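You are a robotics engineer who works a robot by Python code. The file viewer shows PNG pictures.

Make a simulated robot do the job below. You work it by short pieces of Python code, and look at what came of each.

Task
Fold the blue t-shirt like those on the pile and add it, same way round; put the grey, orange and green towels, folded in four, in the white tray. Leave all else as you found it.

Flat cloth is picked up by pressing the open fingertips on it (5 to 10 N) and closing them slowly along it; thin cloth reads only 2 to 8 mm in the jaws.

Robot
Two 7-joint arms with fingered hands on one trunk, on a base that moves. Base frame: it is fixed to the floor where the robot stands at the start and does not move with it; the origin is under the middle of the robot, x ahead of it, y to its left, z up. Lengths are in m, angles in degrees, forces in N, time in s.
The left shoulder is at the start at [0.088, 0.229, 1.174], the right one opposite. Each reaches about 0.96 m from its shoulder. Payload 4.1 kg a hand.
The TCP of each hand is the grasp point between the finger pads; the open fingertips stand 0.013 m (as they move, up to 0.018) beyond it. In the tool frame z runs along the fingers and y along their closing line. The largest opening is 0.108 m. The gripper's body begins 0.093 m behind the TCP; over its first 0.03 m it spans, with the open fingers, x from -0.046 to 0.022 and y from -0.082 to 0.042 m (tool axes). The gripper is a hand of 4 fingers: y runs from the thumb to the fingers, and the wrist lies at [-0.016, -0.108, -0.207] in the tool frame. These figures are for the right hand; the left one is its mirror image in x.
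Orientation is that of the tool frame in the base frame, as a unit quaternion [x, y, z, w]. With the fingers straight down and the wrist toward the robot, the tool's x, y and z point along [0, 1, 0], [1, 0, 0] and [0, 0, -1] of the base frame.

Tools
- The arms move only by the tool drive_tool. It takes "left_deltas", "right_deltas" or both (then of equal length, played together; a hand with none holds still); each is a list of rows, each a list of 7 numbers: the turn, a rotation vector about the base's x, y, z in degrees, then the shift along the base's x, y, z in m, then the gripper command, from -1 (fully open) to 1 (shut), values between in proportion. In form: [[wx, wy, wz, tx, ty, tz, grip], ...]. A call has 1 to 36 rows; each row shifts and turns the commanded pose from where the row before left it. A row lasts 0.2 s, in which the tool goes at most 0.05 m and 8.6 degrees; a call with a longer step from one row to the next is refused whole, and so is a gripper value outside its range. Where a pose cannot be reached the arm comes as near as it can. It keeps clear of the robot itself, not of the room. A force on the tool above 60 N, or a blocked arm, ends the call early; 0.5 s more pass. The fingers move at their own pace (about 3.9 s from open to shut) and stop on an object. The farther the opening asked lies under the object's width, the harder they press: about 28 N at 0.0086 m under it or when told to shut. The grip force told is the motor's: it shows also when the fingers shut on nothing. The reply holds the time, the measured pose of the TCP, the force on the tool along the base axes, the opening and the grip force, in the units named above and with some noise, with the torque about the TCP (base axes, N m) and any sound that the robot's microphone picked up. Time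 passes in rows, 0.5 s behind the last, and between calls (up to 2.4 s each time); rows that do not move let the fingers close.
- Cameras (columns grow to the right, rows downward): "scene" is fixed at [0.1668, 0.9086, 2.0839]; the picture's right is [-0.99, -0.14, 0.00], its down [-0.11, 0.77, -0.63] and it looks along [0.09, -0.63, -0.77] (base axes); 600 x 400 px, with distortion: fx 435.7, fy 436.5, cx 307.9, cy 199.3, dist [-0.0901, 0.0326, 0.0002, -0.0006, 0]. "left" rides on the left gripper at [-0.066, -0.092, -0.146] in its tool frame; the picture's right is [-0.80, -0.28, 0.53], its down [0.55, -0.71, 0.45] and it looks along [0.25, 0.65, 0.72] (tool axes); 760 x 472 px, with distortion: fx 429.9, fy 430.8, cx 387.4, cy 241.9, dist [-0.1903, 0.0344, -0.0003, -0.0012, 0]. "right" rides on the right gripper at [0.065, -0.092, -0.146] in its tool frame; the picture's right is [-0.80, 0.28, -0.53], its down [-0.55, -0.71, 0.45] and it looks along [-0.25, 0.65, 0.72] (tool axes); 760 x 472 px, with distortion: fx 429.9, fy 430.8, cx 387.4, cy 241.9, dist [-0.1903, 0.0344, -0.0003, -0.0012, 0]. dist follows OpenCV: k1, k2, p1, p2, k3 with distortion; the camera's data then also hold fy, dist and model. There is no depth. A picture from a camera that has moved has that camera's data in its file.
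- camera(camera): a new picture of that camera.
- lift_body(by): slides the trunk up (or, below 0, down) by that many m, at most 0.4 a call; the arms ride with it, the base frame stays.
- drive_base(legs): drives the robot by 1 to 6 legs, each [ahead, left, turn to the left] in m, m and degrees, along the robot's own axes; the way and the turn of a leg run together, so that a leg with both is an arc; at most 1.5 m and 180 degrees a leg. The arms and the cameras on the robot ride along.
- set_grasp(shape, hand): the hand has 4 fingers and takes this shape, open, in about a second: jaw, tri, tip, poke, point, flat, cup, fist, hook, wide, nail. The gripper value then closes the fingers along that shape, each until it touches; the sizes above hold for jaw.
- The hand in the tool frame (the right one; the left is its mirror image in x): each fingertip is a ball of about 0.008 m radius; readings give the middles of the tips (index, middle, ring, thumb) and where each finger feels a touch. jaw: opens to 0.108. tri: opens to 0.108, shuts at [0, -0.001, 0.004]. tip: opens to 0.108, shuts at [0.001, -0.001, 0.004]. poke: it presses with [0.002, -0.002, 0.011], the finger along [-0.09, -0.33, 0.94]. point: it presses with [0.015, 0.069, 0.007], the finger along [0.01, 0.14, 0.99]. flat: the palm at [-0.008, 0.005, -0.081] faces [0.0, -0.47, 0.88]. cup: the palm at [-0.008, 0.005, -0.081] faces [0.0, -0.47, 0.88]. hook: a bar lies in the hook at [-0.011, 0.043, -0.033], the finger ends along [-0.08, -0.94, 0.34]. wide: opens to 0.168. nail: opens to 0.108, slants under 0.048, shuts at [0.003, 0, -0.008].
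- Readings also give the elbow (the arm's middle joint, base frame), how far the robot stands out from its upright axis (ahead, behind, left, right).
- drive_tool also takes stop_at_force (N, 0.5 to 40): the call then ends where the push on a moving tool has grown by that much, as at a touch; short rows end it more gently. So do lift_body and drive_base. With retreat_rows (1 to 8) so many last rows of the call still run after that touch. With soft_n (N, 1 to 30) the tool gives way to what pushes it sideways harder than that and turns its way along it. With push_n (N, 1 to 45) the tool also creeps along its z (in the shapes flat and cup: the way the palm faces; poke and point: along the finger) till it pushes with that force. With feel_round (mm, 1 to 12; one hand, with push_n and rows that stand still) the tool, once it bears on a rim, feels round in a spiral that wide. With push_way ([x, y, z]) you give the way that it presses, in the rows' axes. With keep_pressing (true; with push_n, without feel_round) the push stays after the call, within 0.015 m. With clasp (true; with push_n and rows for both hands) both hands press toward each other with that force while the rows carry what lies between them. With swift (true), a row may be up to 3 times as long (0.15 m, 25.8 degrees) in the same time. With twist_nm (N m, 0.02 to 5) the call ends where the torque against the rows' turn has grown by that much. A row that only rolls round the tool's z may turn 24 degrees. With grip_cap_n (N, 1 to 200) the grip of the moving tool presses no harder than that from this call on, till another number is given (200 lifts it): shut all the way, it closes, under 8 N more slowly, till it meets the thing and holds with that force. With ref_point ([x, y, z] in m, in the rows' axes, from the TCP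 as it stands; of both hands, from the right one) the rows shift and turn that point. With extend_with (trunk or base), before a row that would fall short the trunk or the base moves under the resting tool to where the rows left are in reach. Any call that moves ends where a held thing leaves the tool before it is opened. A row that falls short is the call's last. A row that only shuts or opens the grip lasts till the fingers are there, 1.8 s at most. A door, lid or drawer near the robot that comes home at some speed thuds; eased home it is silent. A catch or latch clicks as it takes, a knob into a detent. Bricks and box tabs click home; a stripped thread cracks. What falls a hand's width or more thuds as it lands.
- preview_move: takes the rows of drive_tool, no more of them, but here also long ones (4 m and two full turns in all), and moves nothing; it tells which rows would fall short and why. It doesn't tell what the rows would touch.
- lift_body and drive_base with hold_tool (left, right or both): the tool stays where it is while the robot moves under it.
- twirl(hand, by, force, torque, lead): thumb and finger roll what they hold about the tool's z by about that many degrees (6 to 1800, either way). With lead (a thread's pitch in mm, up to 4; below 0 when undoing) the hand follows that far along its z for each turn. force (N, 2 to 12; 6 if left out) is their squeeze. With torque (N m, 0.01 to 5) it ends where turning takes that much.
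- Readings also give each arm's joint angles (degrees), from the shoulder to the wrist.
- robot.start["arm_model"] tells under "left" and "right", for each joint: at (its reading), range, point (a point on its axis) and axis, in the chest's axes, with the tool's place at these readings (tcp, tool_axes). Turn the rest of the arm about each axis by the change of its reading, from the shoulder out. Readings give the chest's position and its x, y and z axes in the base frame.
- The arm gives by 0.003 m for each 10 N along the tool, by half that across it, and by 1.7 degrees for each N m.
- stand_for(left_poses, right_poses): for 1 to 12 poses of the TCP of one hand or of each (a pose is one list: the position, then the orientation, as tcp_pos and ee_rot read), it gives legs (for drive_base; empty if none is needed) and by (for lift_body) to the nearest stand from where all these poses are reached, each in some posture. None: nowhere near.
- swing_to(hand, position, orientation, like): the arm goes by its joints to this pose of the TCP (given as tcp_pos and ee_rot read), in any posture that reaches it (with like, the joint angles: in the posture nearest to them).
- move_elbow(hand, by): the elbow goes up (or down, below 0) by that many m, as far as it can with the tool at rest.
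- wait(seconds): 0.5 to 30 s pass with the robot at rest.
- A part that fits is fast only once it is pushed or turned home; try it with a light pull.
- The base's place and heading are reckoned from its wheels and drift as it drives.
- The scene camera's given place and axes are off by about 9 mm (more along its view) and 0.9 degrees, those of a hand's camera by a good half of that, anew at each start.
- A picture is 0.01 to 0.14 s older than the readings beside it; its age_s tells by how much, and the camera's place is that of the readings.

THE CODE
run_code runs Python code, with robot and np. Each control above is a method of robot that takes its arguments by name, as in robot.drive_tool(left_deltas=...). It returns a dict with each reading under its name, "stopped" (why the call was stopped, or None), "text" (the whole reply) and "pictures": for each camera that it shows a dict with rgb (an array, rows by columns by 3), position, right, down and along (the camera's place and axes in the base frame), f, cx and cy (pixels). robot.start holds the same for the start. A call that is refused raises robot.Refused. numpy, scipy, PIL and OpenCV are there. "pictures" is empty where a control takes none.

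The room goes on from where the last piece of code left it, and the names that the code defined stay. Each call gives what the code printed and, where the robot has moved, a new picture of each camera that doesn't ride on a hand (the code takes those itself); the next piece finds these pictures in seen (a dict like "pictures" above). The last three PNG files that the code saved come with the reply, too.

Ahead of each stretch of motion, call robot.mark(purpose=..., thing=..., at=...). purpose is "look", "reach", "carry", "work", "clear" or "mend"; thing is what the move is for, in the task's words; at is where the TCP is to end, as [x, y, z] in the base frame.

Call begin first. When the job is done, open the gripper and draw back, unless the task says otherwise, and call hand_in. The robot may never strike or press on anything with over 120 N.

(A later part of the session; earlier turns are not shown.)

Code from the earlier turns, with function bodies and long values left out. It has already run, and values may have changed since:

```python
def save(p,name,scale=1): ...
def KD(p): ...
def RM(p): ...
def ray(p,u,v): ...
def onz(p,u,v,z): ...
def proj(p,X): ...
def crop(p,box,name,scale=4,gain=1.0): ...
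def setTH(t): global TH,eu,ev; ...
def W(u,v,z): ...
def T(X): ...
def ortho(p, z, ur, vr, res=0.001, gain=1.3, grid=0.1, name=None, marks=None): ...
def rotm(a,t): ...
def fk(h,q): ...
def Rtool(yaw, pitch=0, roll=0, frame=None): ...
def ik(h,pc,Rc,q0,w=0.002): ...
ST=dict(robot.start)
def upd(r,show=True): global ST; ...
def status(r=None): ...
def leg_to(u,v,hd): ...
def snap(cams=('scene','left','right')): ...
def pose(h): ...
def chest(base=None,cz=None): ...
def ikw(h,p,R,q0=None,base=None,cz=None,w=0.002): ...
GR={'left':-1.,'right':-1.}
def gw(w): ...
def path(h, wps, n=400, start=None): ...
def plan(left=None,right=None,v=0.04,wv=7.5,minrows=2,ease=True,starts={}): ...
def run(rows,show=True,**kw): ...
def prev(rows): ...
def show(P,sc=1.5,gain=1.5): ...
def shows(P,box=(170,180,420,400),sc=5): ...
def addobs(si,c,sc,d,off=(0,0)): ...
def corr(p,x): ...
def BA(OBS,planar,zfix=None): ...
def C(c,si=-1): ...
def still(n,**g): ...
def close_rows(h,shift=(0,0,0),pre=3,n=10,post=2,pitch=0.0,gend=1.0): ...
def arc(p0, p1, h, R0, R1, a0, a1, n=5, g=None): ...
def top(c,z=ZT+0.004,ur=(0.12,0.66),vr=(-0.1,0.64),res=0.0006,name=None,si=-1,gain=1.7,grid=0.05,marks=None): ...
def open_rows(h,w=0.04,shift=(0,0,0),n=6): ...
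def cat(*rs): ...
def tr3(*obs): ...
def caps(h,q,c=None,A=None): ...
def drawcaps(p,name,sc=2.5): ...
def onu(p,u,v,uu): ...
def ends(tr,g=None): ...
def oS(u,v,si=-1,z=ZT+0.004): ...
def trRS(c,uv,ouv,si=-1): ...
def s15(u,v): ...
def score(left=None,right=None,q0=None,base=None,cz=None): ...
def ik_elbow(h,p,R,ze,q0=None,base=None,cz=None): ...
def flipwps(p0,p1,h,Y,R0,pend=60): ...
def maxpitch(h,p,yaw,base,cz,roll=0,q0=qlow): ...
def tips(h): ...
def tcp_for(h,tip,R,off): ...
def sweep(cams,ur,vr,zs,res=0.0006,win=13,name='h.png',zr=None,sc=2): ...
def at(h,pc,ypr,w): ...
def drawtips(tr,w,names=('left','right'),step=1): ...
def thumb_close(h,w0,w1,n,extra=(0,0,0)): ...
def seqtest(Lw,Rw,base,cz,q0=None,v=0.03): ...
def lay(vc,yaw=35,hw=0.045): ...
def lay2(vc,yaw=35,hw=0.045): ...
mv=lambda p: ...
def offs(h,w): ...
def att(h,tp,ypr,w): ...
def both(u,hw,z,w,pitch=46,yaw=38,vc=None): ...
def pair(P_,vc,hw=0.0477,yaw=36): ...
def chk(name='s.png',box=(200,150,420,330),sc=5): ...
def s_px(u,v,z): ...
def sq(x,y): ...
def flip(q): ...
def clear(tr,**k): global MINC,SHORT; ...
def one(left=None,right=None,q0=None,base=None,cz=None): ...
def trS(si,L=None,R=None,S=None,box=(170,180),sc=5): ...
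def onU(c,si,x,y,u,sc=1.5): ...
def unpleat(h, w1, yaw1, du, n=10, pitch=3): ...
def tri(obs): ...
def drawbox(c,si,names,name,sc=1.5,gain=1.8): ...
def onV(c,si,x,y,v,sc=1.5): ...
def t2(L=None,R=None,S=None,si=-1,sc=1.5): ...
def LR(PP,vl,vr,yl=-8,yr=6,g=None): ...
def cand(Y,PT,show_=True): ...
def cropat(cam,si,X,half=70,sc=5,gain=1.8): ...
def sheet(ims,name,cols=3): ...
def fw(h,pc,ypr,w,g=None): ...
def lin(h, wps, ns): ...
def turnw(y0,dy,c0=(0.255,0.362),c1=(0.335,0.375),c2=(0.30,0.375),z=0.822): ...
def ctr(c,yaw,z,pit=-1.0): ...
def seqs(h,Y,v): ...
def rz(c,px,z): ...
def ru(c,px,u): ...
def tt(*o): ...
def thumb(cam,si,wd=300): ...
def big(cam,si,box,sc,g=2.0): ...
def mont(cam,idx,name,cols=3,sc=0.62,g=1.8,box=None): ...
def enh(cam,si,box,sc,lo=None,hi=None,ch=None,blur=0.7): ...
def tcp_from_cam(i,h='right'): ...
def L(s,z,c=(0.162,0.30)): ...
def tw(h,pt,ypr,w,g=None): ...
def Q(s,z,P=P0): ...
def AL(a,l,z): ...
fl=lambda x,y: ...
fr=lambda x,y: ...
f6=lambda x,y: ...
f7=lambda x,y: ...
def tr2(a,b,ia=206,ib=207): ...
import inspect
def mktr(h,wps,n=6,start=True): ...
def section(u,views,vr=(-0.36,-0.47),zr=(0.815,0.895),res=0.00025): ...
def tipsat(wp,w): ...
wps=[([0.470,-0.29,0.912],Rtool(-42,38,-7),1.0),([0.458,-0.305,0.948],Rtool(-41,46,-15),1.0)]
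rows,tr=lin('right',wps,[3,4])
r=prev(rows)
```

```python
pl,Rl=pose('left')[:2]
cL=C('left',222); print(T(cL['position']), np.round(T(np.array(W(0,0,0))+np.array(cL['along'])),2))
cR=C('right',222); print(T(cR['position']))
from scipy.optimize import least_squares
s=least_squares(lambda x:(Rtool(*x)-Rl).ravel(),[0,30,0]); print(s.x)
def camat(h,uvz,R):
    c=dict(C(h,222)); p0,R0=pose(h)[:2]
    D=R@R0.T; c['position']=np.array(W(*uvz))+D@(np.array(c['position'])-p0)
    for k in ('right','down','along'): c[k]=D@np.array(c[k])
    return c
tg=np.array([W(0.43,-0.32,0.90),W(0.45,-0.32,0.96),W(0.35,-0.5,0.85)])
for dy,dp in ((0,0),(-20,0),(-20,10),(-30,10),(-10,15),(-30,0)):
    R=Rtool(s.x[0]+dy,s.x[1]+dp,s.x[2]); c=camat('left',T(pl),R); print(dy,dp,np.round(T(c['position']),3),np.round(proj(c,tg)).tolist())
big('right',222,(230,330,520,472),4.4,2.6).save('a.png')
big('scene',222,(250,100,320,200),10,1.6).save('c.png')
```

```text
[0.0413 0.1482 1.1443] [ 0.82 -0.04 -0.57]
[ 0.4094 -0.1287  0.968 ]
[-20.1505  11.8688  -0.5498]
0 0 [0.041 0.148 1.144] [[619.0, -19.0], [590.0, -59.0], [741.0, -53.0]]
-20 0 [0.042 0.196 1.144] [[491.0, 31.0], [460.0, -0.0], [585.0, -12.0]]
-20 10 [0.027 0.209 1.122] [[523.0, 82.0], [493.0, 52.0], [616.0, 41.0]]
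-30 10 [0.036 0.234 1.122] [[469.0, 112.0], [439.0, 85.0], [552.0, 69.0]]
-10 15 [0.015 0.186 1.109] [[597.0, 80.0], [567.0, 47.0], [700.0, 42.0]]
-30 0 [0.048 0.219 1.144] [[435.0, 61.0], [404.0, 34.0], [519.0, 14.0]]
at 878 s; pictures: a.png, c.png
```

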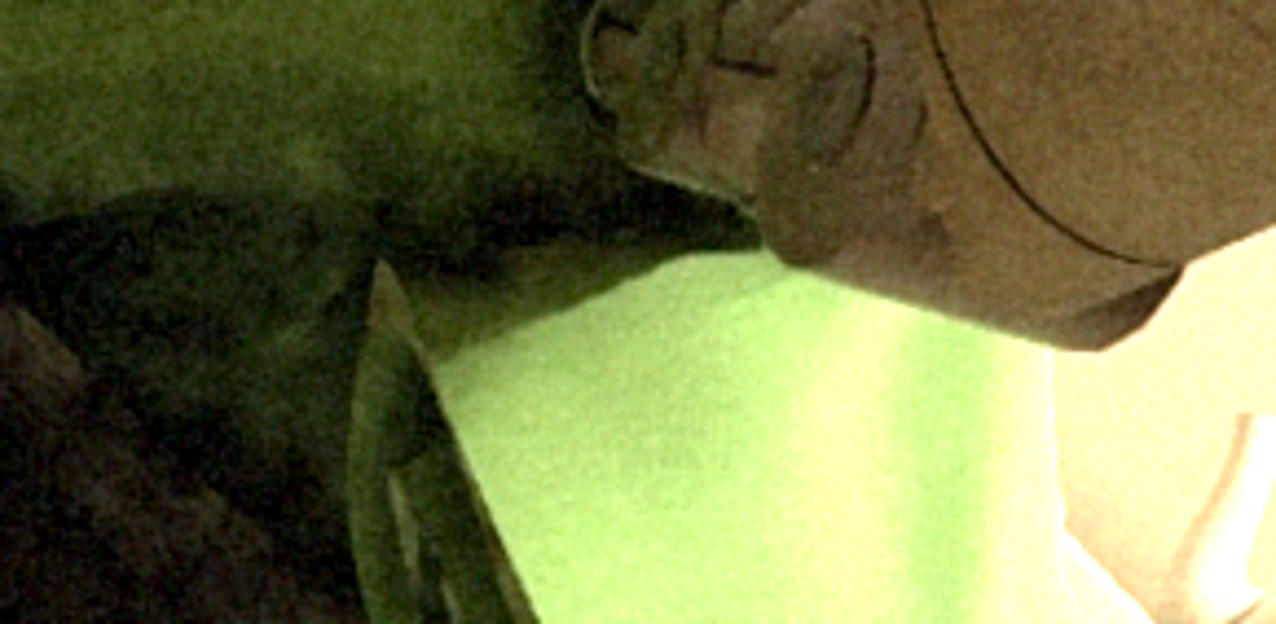

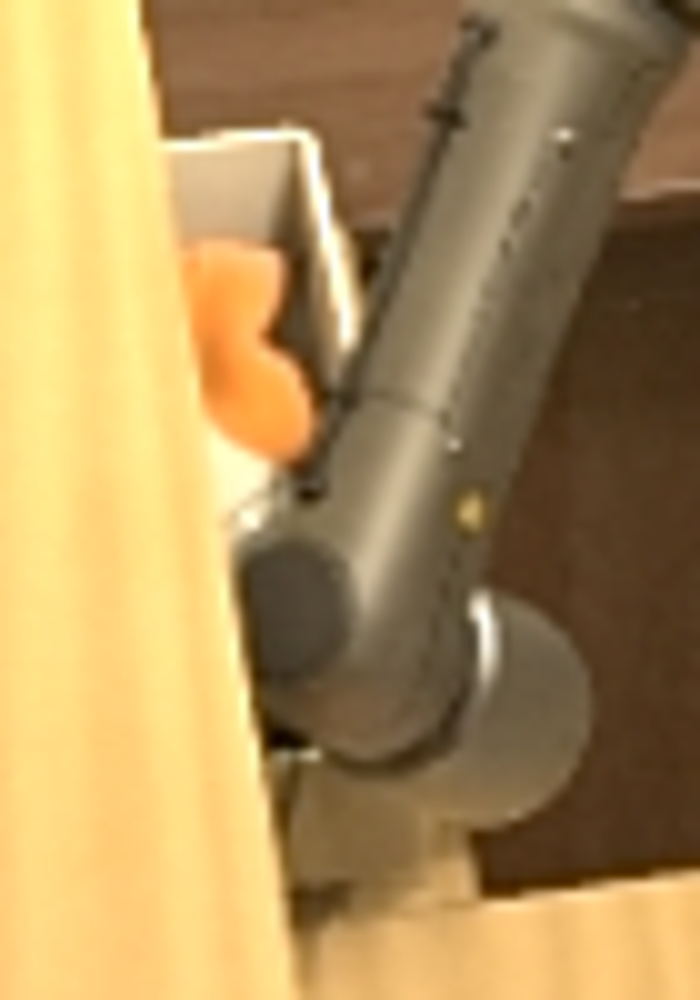

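```python
for uvz,ypr in [((0.15,0.13,0.975),(-42,35,0)),((0.14,0.10,0.975),(-40,35,0)),((0.14,0.10,0.97),(-42,42,0))]:
    c=camat('left',uvz,Rtool(*ypr)); print(np.round(T(c['position']),3),np.round(proj(c,tg)).tolist())
gl=GR['left']
rows,tr=lin('left',[([0.14,0.11,0.975],Rtool(-41,38,0),gl)],[6])
print(rows.keys() if isinstance(rows,dict) else type(rows))
clear(tr); r=prev(rows)
if MINC>0.03 and 'every row' in r['text']:
    robot.mark(purpose='look',thing='green towel',at=list(W(0.14,0.11,0.975)))
    run(rows)
    P=snap(); show(P); big('left',-1,(430,60,700,260),4.5,2.0).save('b.png')
```

```text
[-0.014  0.185  1.041] [[517.0, 144.0], [487.0, 116.0], [616.0, 103.0]]
[-0.025  0.149  1.041] [[513.0, 150.0], [482.0, 121.0], [617.0, 107.0]]
[-0.029  0.159  1.016] [[523.0, 187.0], [493.0, 159.0], [627.0, 146.0]]
dict_keys(['left_deltas'])
n 7 short {} {('right', 'shelf'): ((0.035), 'wrist', 0)} {'left': array([   6.,   68.,   -8.,  142., -129.,   33., -156.])}
6 rows; every row is in reach
left fingertips at the last pose, as now bent (base frame): [[0.133, 0.124, 1.001], [0.14, 0.14, 1.001], [0.146, 0.158, 1.005], [0.07, 0.165, 0.944]]
t=880.4 stopped=None
 L uvz=[0.1402 0.1102 0.9757] w=0.0803 gf=0.0 F=[-3.1 -0.1 -3.2] q=[   7   72  -10  144 -134   32 -149] elb=[-0.17  0.55  1.04]
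 R uvz=[ 0.4584 -0.3056  0.9483] w=0.0090 gf=13.4 F=[ 3.5 -0.3 -3.5] q=[  99   31 -114   78 -141  102  -63] elb=[ 0.16 -0.33  1.24]
 base uv=[-0.304 -0.046] hd=17.6 chest z=1.156
snap 223
at 880 s; pictures: scene, l.png, r.png, b.png
```

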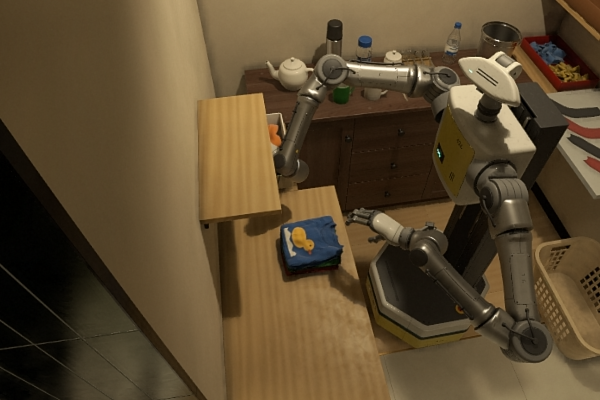

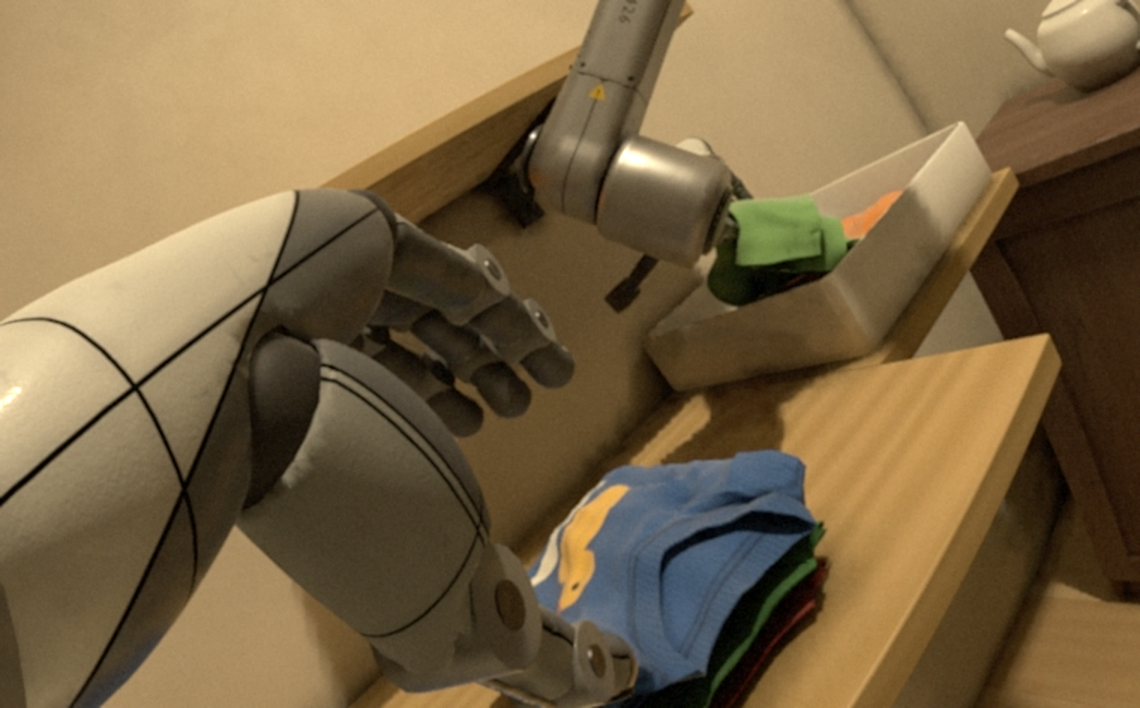

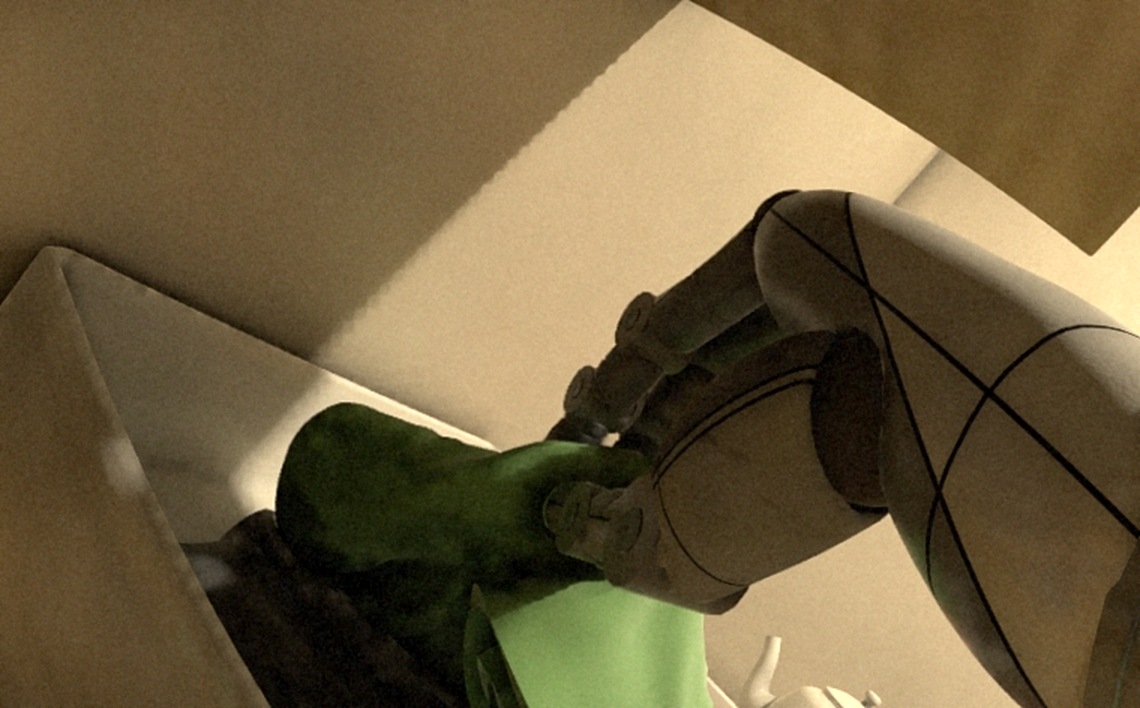

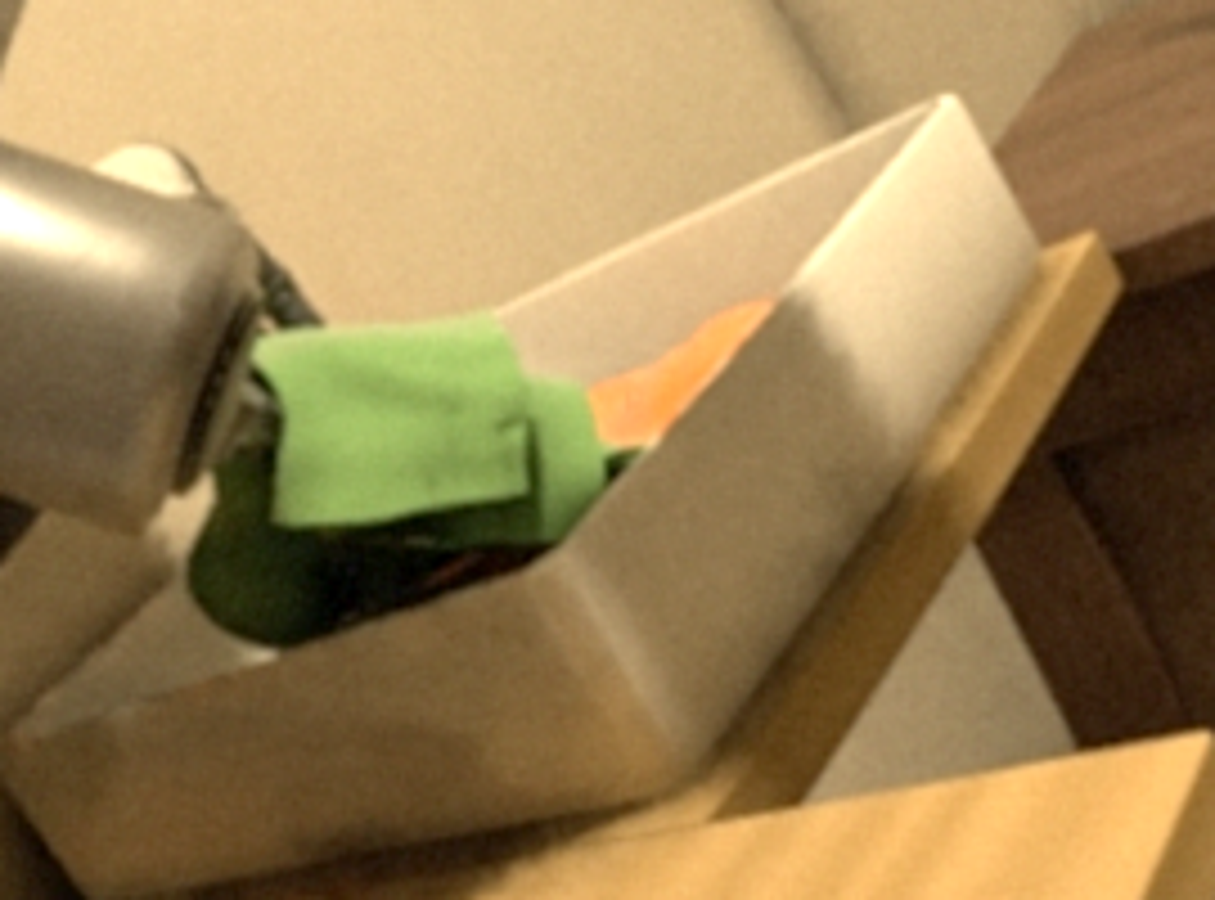

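```python
def lp(x,y): return (430+x/4.5,60+y/4.5)
print('corner',tri([('left',223,*lp(277,525)),('right',223,315.5,392)]))
print('knob',tri([('left',223,*lp(255,590)),('right',223,228,322)]))
# two left views
big('left',222,(590,0,700,50),10,2.0).save('b.png')
cl=C('left',223)
for nm,px in dict(corner=(277,525),upR=(528,492),lowR=(545,540),ridgeR=(497,315),ridgeL=(255,348),lowridge=(583,382),low2=(605,470)).items():
    o=np.array(cl['position']); d=ray(cl,*lp(*px)) if ray.__code__.co_argcount>=3 else ray(cl,lp(*px))
    d=d[1] if isinstance(d,tuple) else d
    a=T(o); b=T(o+d)-a
    print(nm,[np.round(a+b*(v-a[1])/b[1],3).tolist() for v in (-0.28,-0.32,-0.36,-0.40)])
```

```text
corner (array([ 0.452, -0.273,  0.914]), [0.0009, 0.0009])
knob (array([ 0.522, -0.31 ,  0.885]), [0.0021, 0.0021])
corner [[0.461, -0.28, 0.911], [0.505, -0.32, 0.9], [0.549, -0.36, 0.889], [0.593, -0.4, 0.878]]
upR [[0.36, -0.28, 0.891], [0.395, -0.32, 0.878], [0.43, -0.36, 0.865], [0.465, -0.4, 0.852]]
lowR [[0.364, -0.28, 0.875], [0.4, -0.32, 0.861], [0.435, -0.36, 0.846], [0.47, -0.4, 0.832]]
ridgeR [[0.335, -0.28, 0.943], [0.367, -0.32, 0.935], [0.4, -0.36, 0.927], [0.432, -0.4, 0.919]]
ridgeL [[0.423, -0.28, 0.968], [0.464, -0.32, 0.962], [0.504, -0.36, 0.956], [0.545, -0.4, 0.95]]
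lowridge [[0.321, -0.28, 0.916], [0.353, -0.32, 0.905], [0.384, -0.36, 0.894], [0.416, -0.4, 0.884]]
low2 [[0.331, -0.28, 0.889], [0.363, -0.32, 0.876], [0.396, -0.36, 0.863], [0.428, -0.4, 0.85]]
at 880 s; pictures: b.png
```

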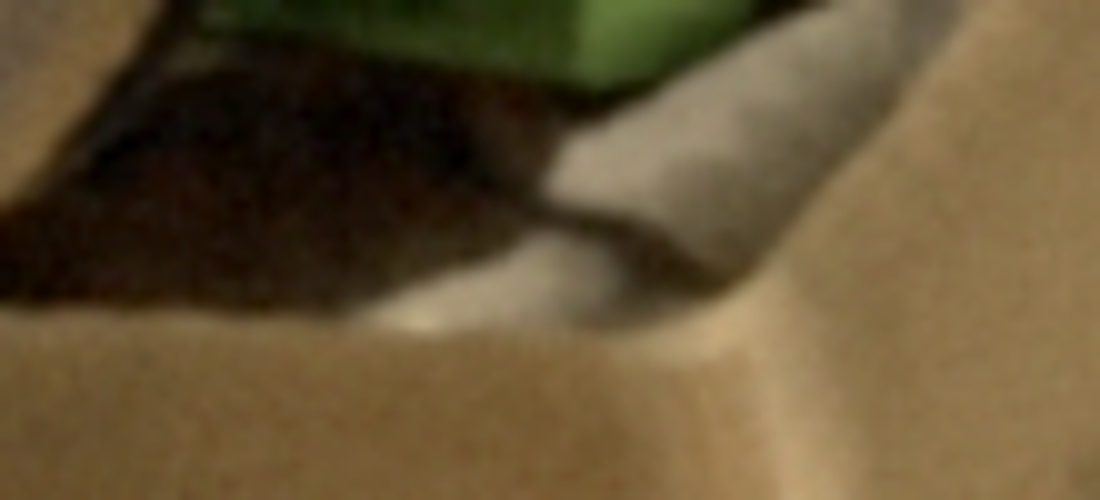

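```python
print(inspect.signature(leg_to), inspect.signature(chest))
wps=[([0.41,-0.305,0.985],Rtool(-35,46,-8),1.0),([0.345,-0.29,1.035],Rtool(-25,42,0),1.0),([0.30,-0.24,1.085],Rtool(-10,38,0),1.0)]
rows,tr=lin('right',wps,[3,4,4])
clear(tr); r=prev(rows)
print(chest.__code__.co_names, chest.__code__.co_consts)
print({k:v for k,v in ST.items() if 'base' in k or 'chest' in k})
```

```text
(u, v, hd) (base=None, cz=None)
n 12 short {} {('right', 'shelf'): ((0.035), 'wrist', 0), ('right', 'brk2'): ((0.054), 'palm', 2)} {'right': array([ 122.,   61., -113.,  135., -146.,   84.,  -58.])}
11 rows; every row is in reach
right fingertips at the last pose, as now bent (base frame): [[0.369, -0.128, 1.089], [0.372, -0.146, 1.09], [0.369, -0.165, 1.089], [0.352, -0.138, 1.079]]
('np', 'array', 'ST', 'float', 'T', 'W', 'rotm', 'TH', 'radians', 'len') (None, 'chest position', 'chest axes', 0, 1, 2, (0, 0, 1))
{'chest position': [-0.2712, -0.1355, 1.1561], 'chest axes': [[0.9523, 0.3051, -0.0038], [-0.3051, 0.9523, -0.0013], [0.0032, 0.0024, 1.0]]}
at 880 s; pictures: scene
```

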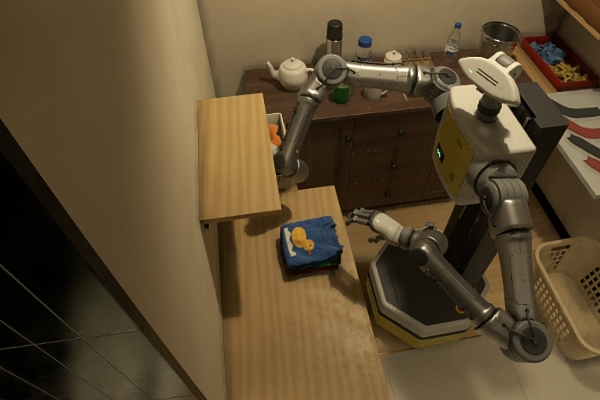

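```python
if MINC>0.02 and 'every row' in r['text']:
    robot.mark(purpose='mend',thing='green towel',at=list(W(0.30,-0.24,1.085)))
    run(rows)
    P=snap(); show(P); big('left',-1,(380,20,700,260),4,2.0).save('b.png')
```

```text
t=883.1 stopped=None
 L uvz=[0.1394 0.1102 0.9757] w=0.0803 gf=0.1 F=[-2.9  0.  -1.9] q=[   7   72  -10  144 -133   32 -149] elb=[-0.17  0.55  1.04]
 R uvz=[ 0.2998 -0.2393  1.0851] w=0.0086 gf=13.9 F=[3.1 0.  0.4] q=[ 125   60 -116  135 -146   83  -56] elb=[ 0.04 -0.46  1.41]
 base uv=[-0.304 -0.046] hd=17.6 chest z=1.155
snap 224
at 883 s; pictures: scene, l.png, r.png, b.png
```

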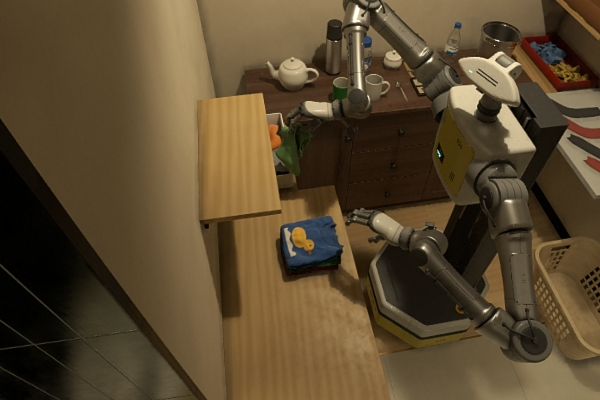

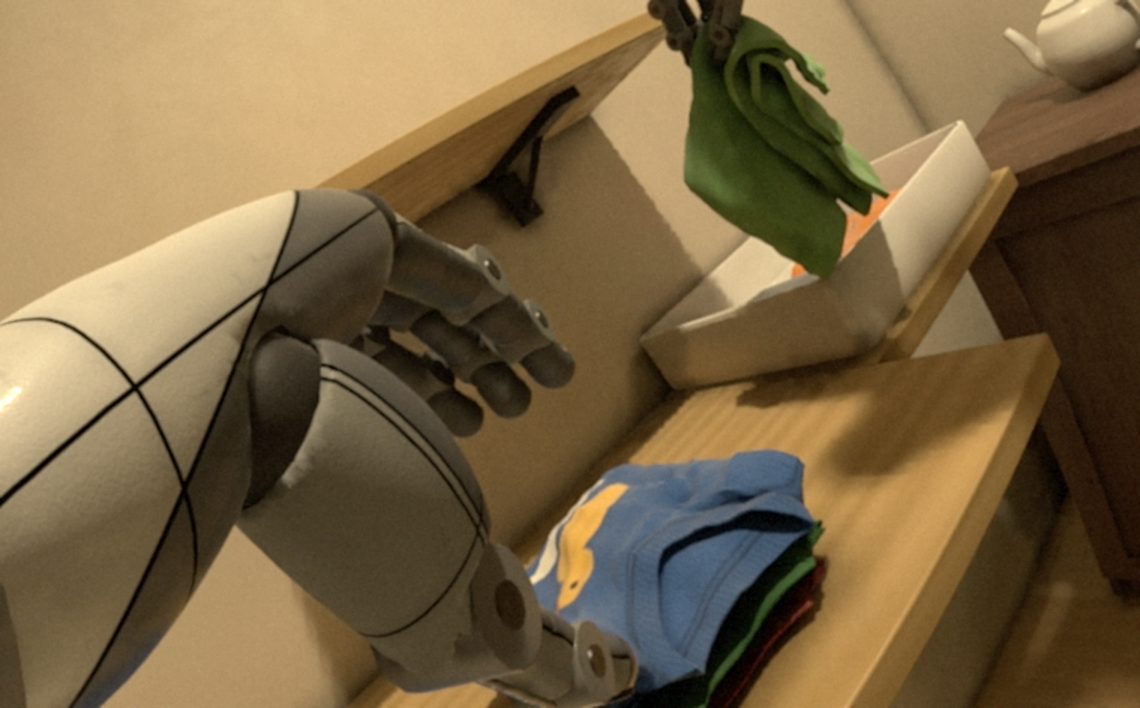

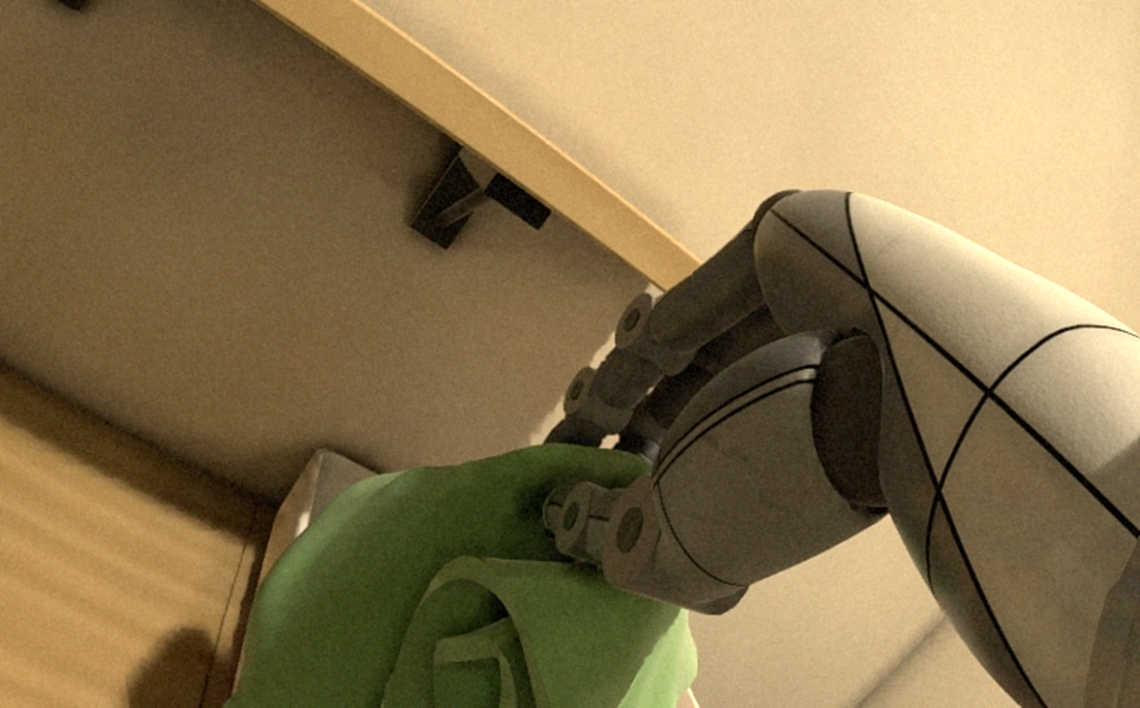

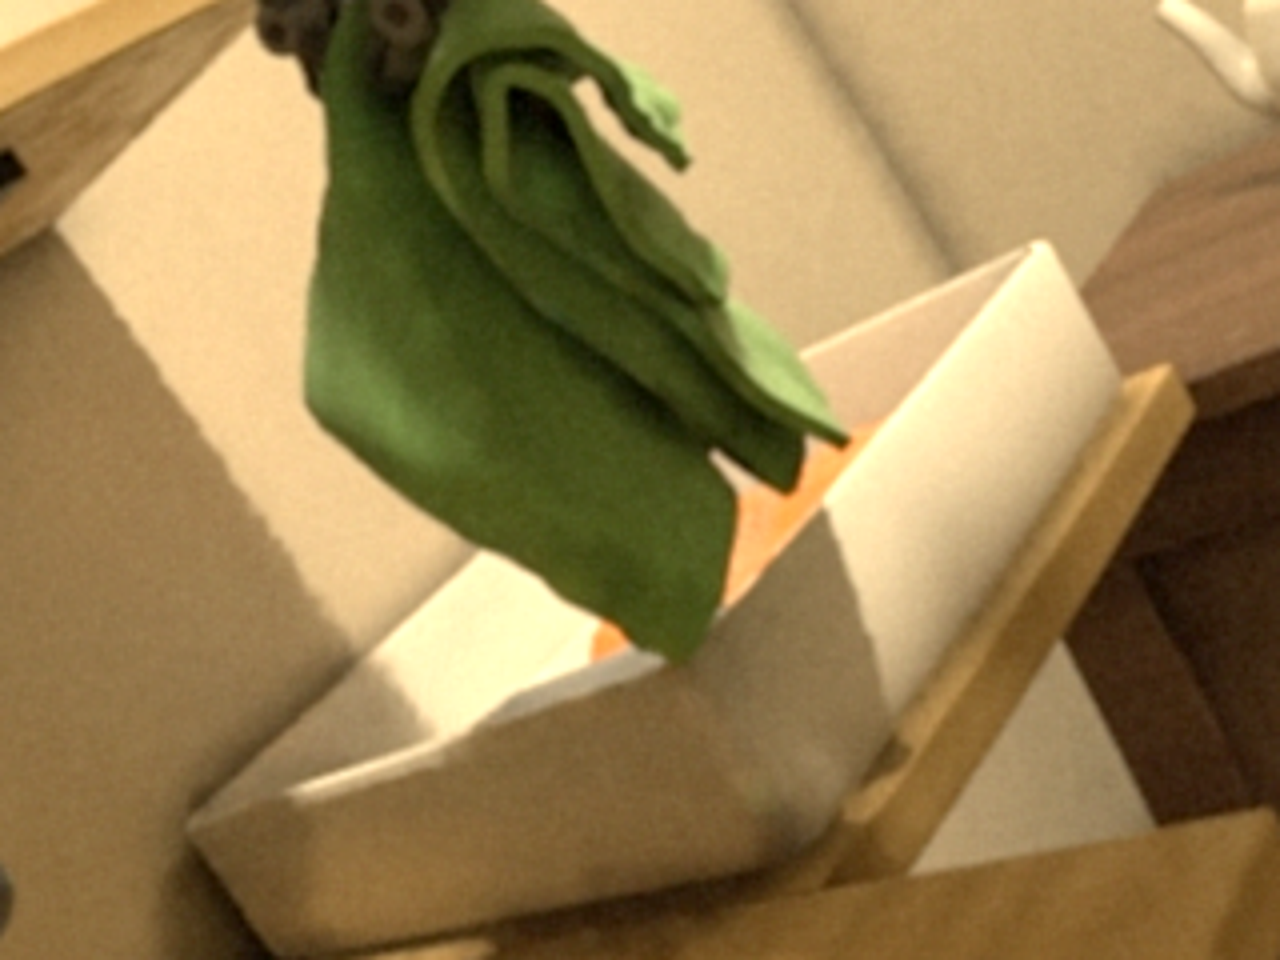

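```python
big('scene',224,(260,105,320,185),12,2.2).save('c.png')
big('right',224,(120,280,520,472),3,2.0).save('a.png')
```

```text
at 883 s; pictures: c.png, a.png
```

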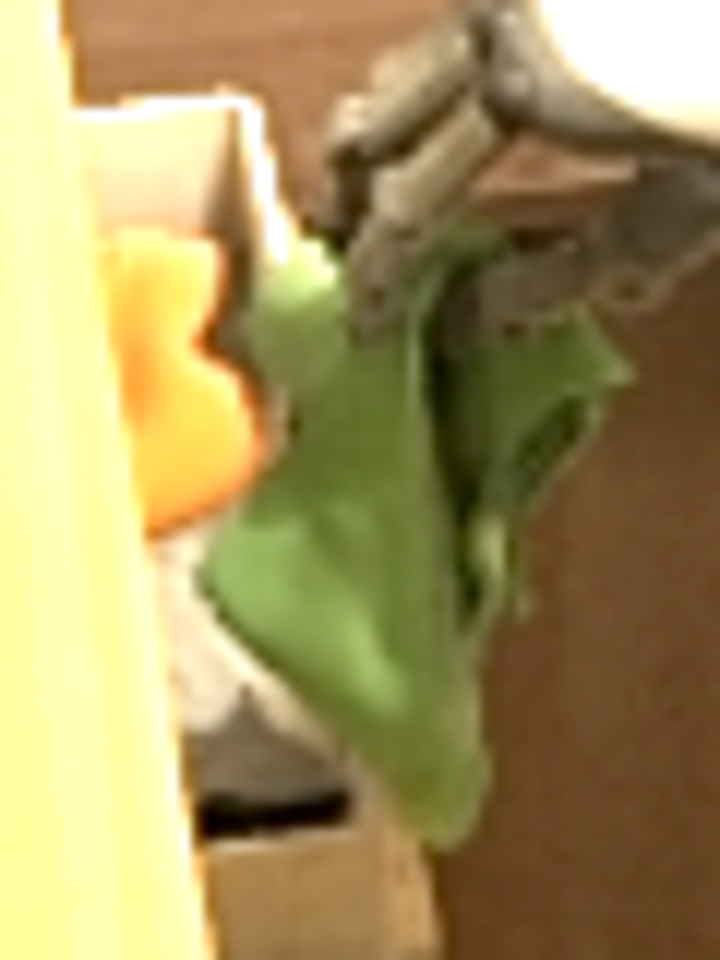

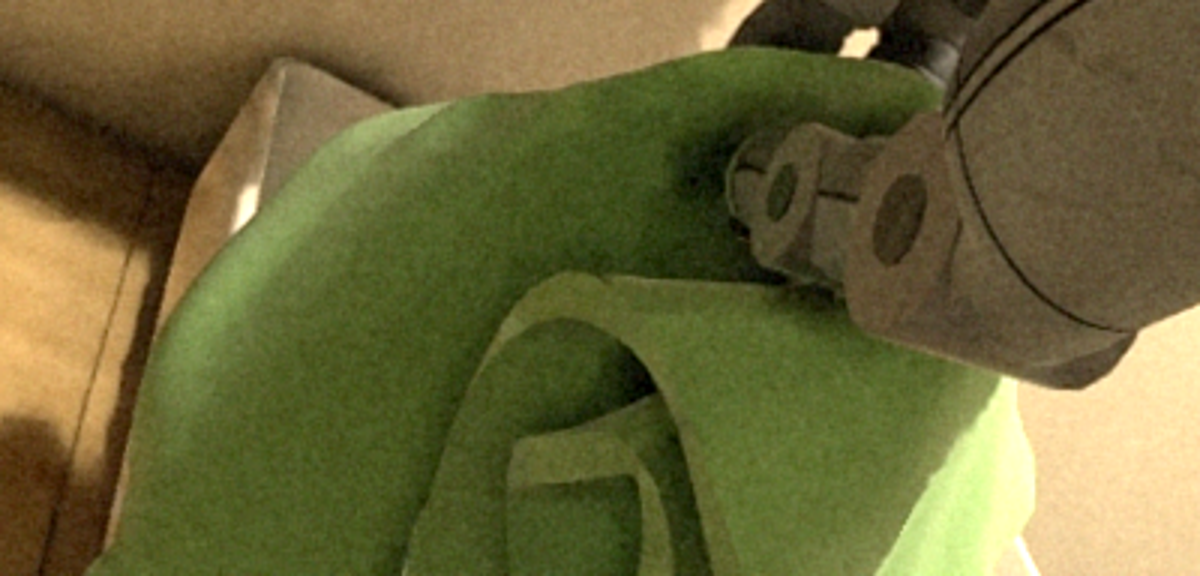

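```python
def lp(x,y): return (380+x/4,20+y/4)
def sp(x,y): return (260+x/12,105+y/12)
print('knob',tri([('left',224,*lp(310,400)),('scene',224,*sp(205,570))]))
print('farR',tri([('left',224,*lp(690,660)),('scene',224,*sp(445,845))]))
print('L4',tri([('left',224,*lp(685,165)),('scene',224,*sp(632,375))]))
print('L2',tri([('left',224,*lp(848,440)),('scene',224,*sp(525,612))]))
print('pinch',tri([('left',224,*lp(400,75)),('scene',224,*sp(460,330))]), tips('right')[3])
print('loop',tri([('left',224,*lp(420,90)),('right',224,310,372)]))
for base in [(-0.33,0.30),(-0.33,0.37)]:
  for yaw in (45,60,75):
    t={'right':mktr('right',[((0.28,base[1]-0.15,1.07),(10,30,0)),((0.28,0.22,1.0),(yaw,20,0)),((0.29,0.33,0.90),(yaw,20,0)),((0.30,0.45,0.84),(yaw,20,0))],start=False)}
    try:
        print(base,yaw,end=' ');clear(t,base=(base[0],base[1],17.6))
    except Exception as e: print('err',e)
```

```text
knob (array([ 0.375, -0.219,  1.019]), [0.0104, 0.0104])
farR (array([ 0.306, -0.219,  0.894]), [0.006, 0.006])
L4 (array([ 0.246, -0.272,  1.019]), [0.016, 0.016])
L2 (array([ 0.27 , -0.29 ,  0.917]), [0.0057, 0.0057])
pinch (array([ 0.296, -0.244,  1.08 ]), [0.0083, 0.0083]) [ 0.2952 -0.2382  1.0791]
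loop (array([ 0.272, -0.207,  1.065]), [0.0005, 0.0005])
(-0.33, 0.3) 45 n 18 short {} {} {'right': array([  90.,   46., -103.,  108., -163.,   43.,  -80.])}
(-0.33, 0.3) 60 n 18 short {} {} {'right': array([  86.,   51., -101.,  103., -159.,   23.,  -97.])}
(-0.33, 0.3) 75 n 18 short {'right': ((0.003), (1.1), 3)} {} {'right': array([  91.,   49., -108.,   95., -156.,    1., -105.])}
(-0.33, 0.37) 45 n 18 short {} {} {'right': array([  65.,   60.,  -76.,  113., -154.,   42., -111.])}
(-0.33, 0.37) 60 n 18 short {'right': ((0.016), (10.5), 5)} {} {'right': array([  84.,   60., -101.,  109., -163.,   20.,  -97.])}
(-0.33, 0.37) 75 n 18 short {'right': ((0.016), (5.1), 4)} {} {'right': array([  89.,   58., -110.,   98., -150.,   -4., -115.])}
at 883 s; pictures: none, as the robot has not moved
```

```python
def sweepw(du=0,dv=0,Yw=56,pi=20):
    L=[((0.245,0.205,1.07),(22,26,0)),((0.205,0.24,1.035),(Yw-8,pi,0)),((0.24,0.248,0.985),(Yw,pi,0)),((0.29,0.272,0.93),(Yw,pi,0)),
       ((0.335,0.32,0.885),(Yw,pi,0)),((0.37,0.385,0.857),(Yw,pi,0)),((0.40,0.45,0.838),(Yw,pi,0))]
    return [([p[0]+du,p[1]+dv,p[2]],Rtool(*o),1.0) for p,o in L]
for B in [(-0.33,0.372),(-0.386,0.372),(-0.36,0.31)]:
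    rows,tr=lin('right',sweepw(-0.304-B[0],-0.046-B[1]),[5,4,3,3,3,3,3])
    print(B); r=prev(rows)
```

```text
(-0.33, 0.372)
24 rows; every row is in reach
right fingertips at the last pose, as now bent (base frame): [[0.391, 0.173, 0.838], [0.41, 0.168, 0.838], [0.425, 0.158, 0.84], [0.394, 0.153, 0.833]]
(-0.386, 0.372)
24 rows; every row is in reach
right fingertips at the last pose, as now bent (base frame): [[0.445, 0.19, 0.838], [0.463, 0.185, 0.838], [0.479, 0.175, 0.84], [0.447, 0.17, 0.833]]
(-0.36, 0.31)
24 rows; every row is in reach
right fingertips at the last pose, as now bent (base frame): [[0.401, 0.241, 0.838], [0.42, 0.236, 0.838], [0.435, 0.226, 0.84], [0.404, 0.221, 0.833]]
at 884 s; pictures: scene
```

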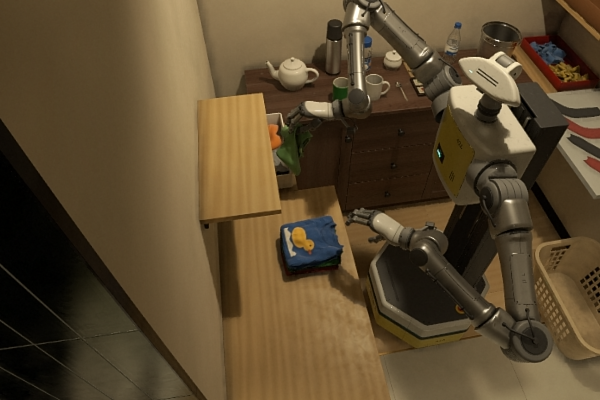

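```python
rows,tr=lin('right',[([0.29,-0.235,1.13],Rtool(8,30,0),1.0)],[4])
clear(tr); r=prev(rows)
leg=leg_to(-0.386,0.372,17.6); print(leg)
if MINC>0.02 and 'every row' in r['text']:
    robot.mark(purpose='mend',thing='green towel',at=list(W(0.208,0.183,1.13)))
    run(rows,show=False)
    r=robot.drive_base(legs=[leg]); upd(r); status()
    P=snap(); show(P)
```

```text
n 5 short {} {} {'right': array([ 135.,   75., -121.,  130., -137.,   50.,  -79.])}
4 rows; every row is in reach
right fingertips at the last pose, as now bent (base frame): [[0.354, -0.124, 1.131], [0.363, -0.141, 1.132], [0.366, -0.159, 1.134], [0.341, -0.139, 1.124]]
[-0.08167151449123185, 0.4182449230504223, 0.0]
t=889.7 stopped=None
 L uvz=[0.059  0.5132 0.9755] w=0.0803 gf=0.2 F=[-1.8 -1.5 -4.2] q=[   7   72  -10  144 -133   32 -149] elb=[-0.25  0.95  1.04]
 R uvz=[0.2096 0.1677 1.1292] w=0.0086 gf=13.6 F=[1.2 0.4 0. ] q=[ 135   76 -120  131 -137   51  -79] elb=[-0.13 -0.13  1.42]
 base uv=[-0.381  0.356] hd=17.8 chest z=1.155
t=889.7 stopped=None
 L uvz=[0.059  0.5132 0.9755] w=0.0803 gf=0.2 F=[-1.8 -1.5 -4.2] q=[   7   72  -10  144 -133   32 -149] elb=[-0.25  0.95  1.04]
 R uvz=[0.2096 0.1677 1.1292] w=0.0086 gf=13.6 F=[1.2 0.4 0. ] q=[ 135   76 -120  131 -137   51  -79] elb=[-0.13 -0.13  1.42]
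 base uv=[-0.381  0.356] hd=17.8 chest z=1.155
snap 225
at 890 s; pictures: scene, l.png, r.png
```

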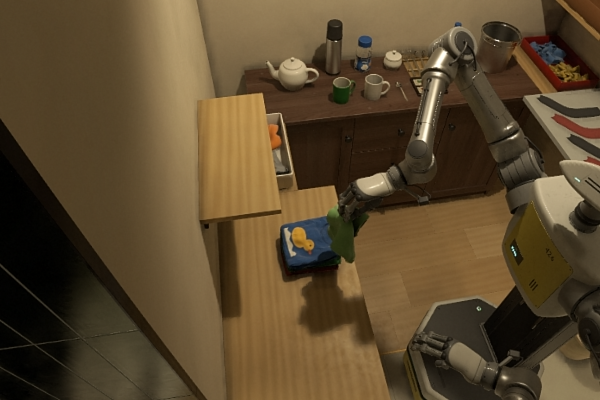

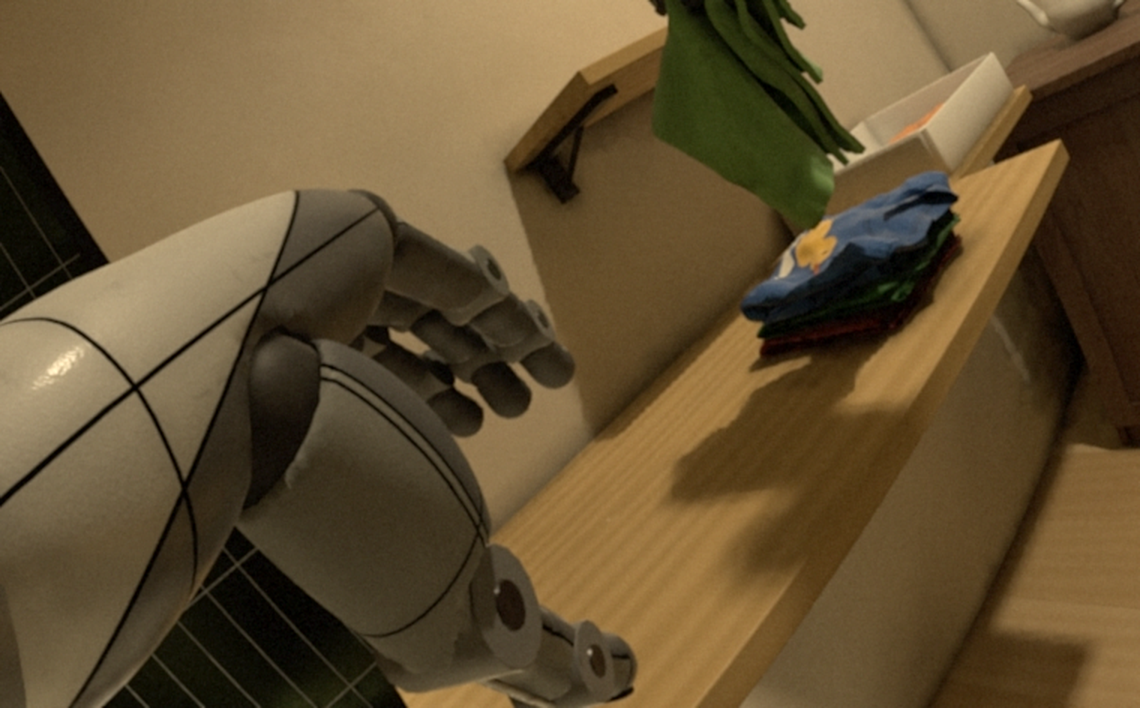

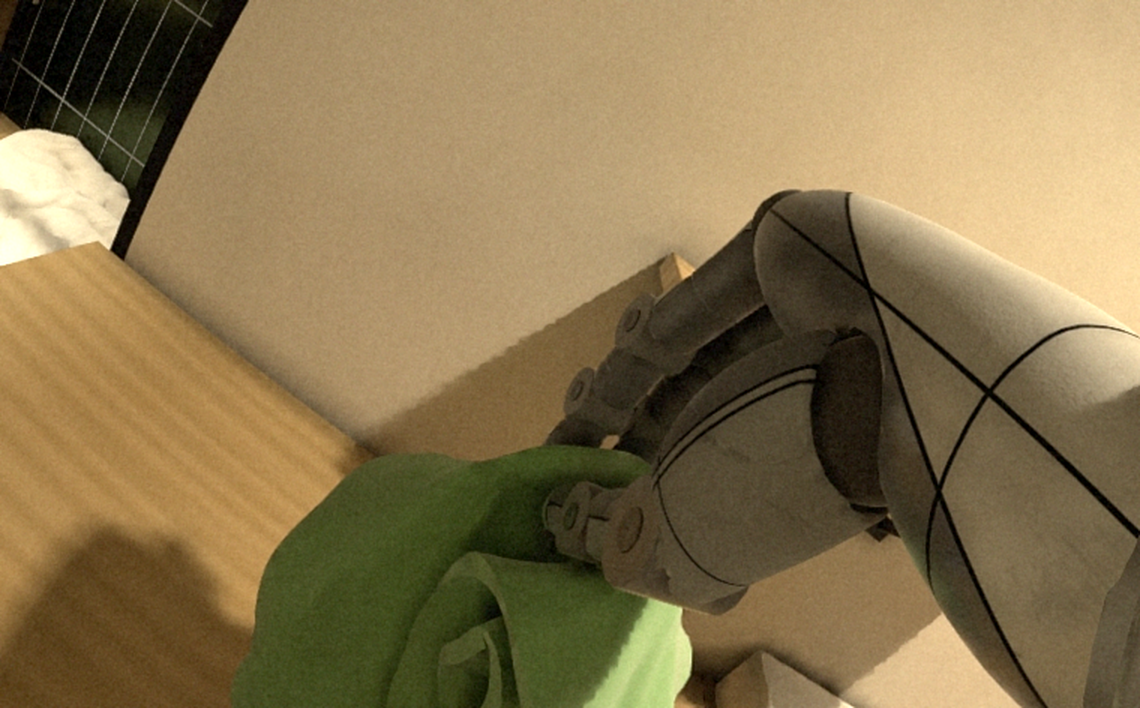

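```python
SW=sweepw()
wps=[([0.207,0.215,1.085],Rtool(32,24,0),1.0)]+SW[1:5]
rows,tr=lin('right',wps,[4,4,3,3,3])
clear(tr); r=prev(rows)
if MINC>0.02 and 'every row' in r['text']:
    robot.mark(purpose='mend',thing='green towel',at=list(W(*wps[-1][0])))
    run(rows)
    P=snap(); show(P); shows(P,(200,220,420,400),5)
```

```text
n 18 short {} {} {'right': array([ 100.,   43., -117.,   82., -153.,   -8.,  -96.])}
17 rows; every row is in reach
right fingertips at the last pose, as now bent (base frame): [[0.218, 0.421, 0.885], [0.236, 0.416, 0.885], [0.252, 0.406, 0.886], [0.22, 0.401, 0.88]]
t=897.1 stopped=None
 L uvz=[0.0589 0.5138 0.9755] w=0.0803 gf=0.1 F=[-2.5 -1.6 -3.1] q=[   7   72   -9  144 -133   32 -149] elb=[-0.26  0.95  1.04]
 R uvz=[0.3362 0.3208 0.8846] w=0.0085 gf=14.5 F=[-0.2  0.7  0.1] q=[ 101   42 -118   82 -145   -9 -104] elb=[0.06 0.01 1.27]
 base uv=[-0.381  0.356] hd=17.8 chest z=1.155
snap 226
at 897 s; pictures: scene, l.png, r.png, s.png
```

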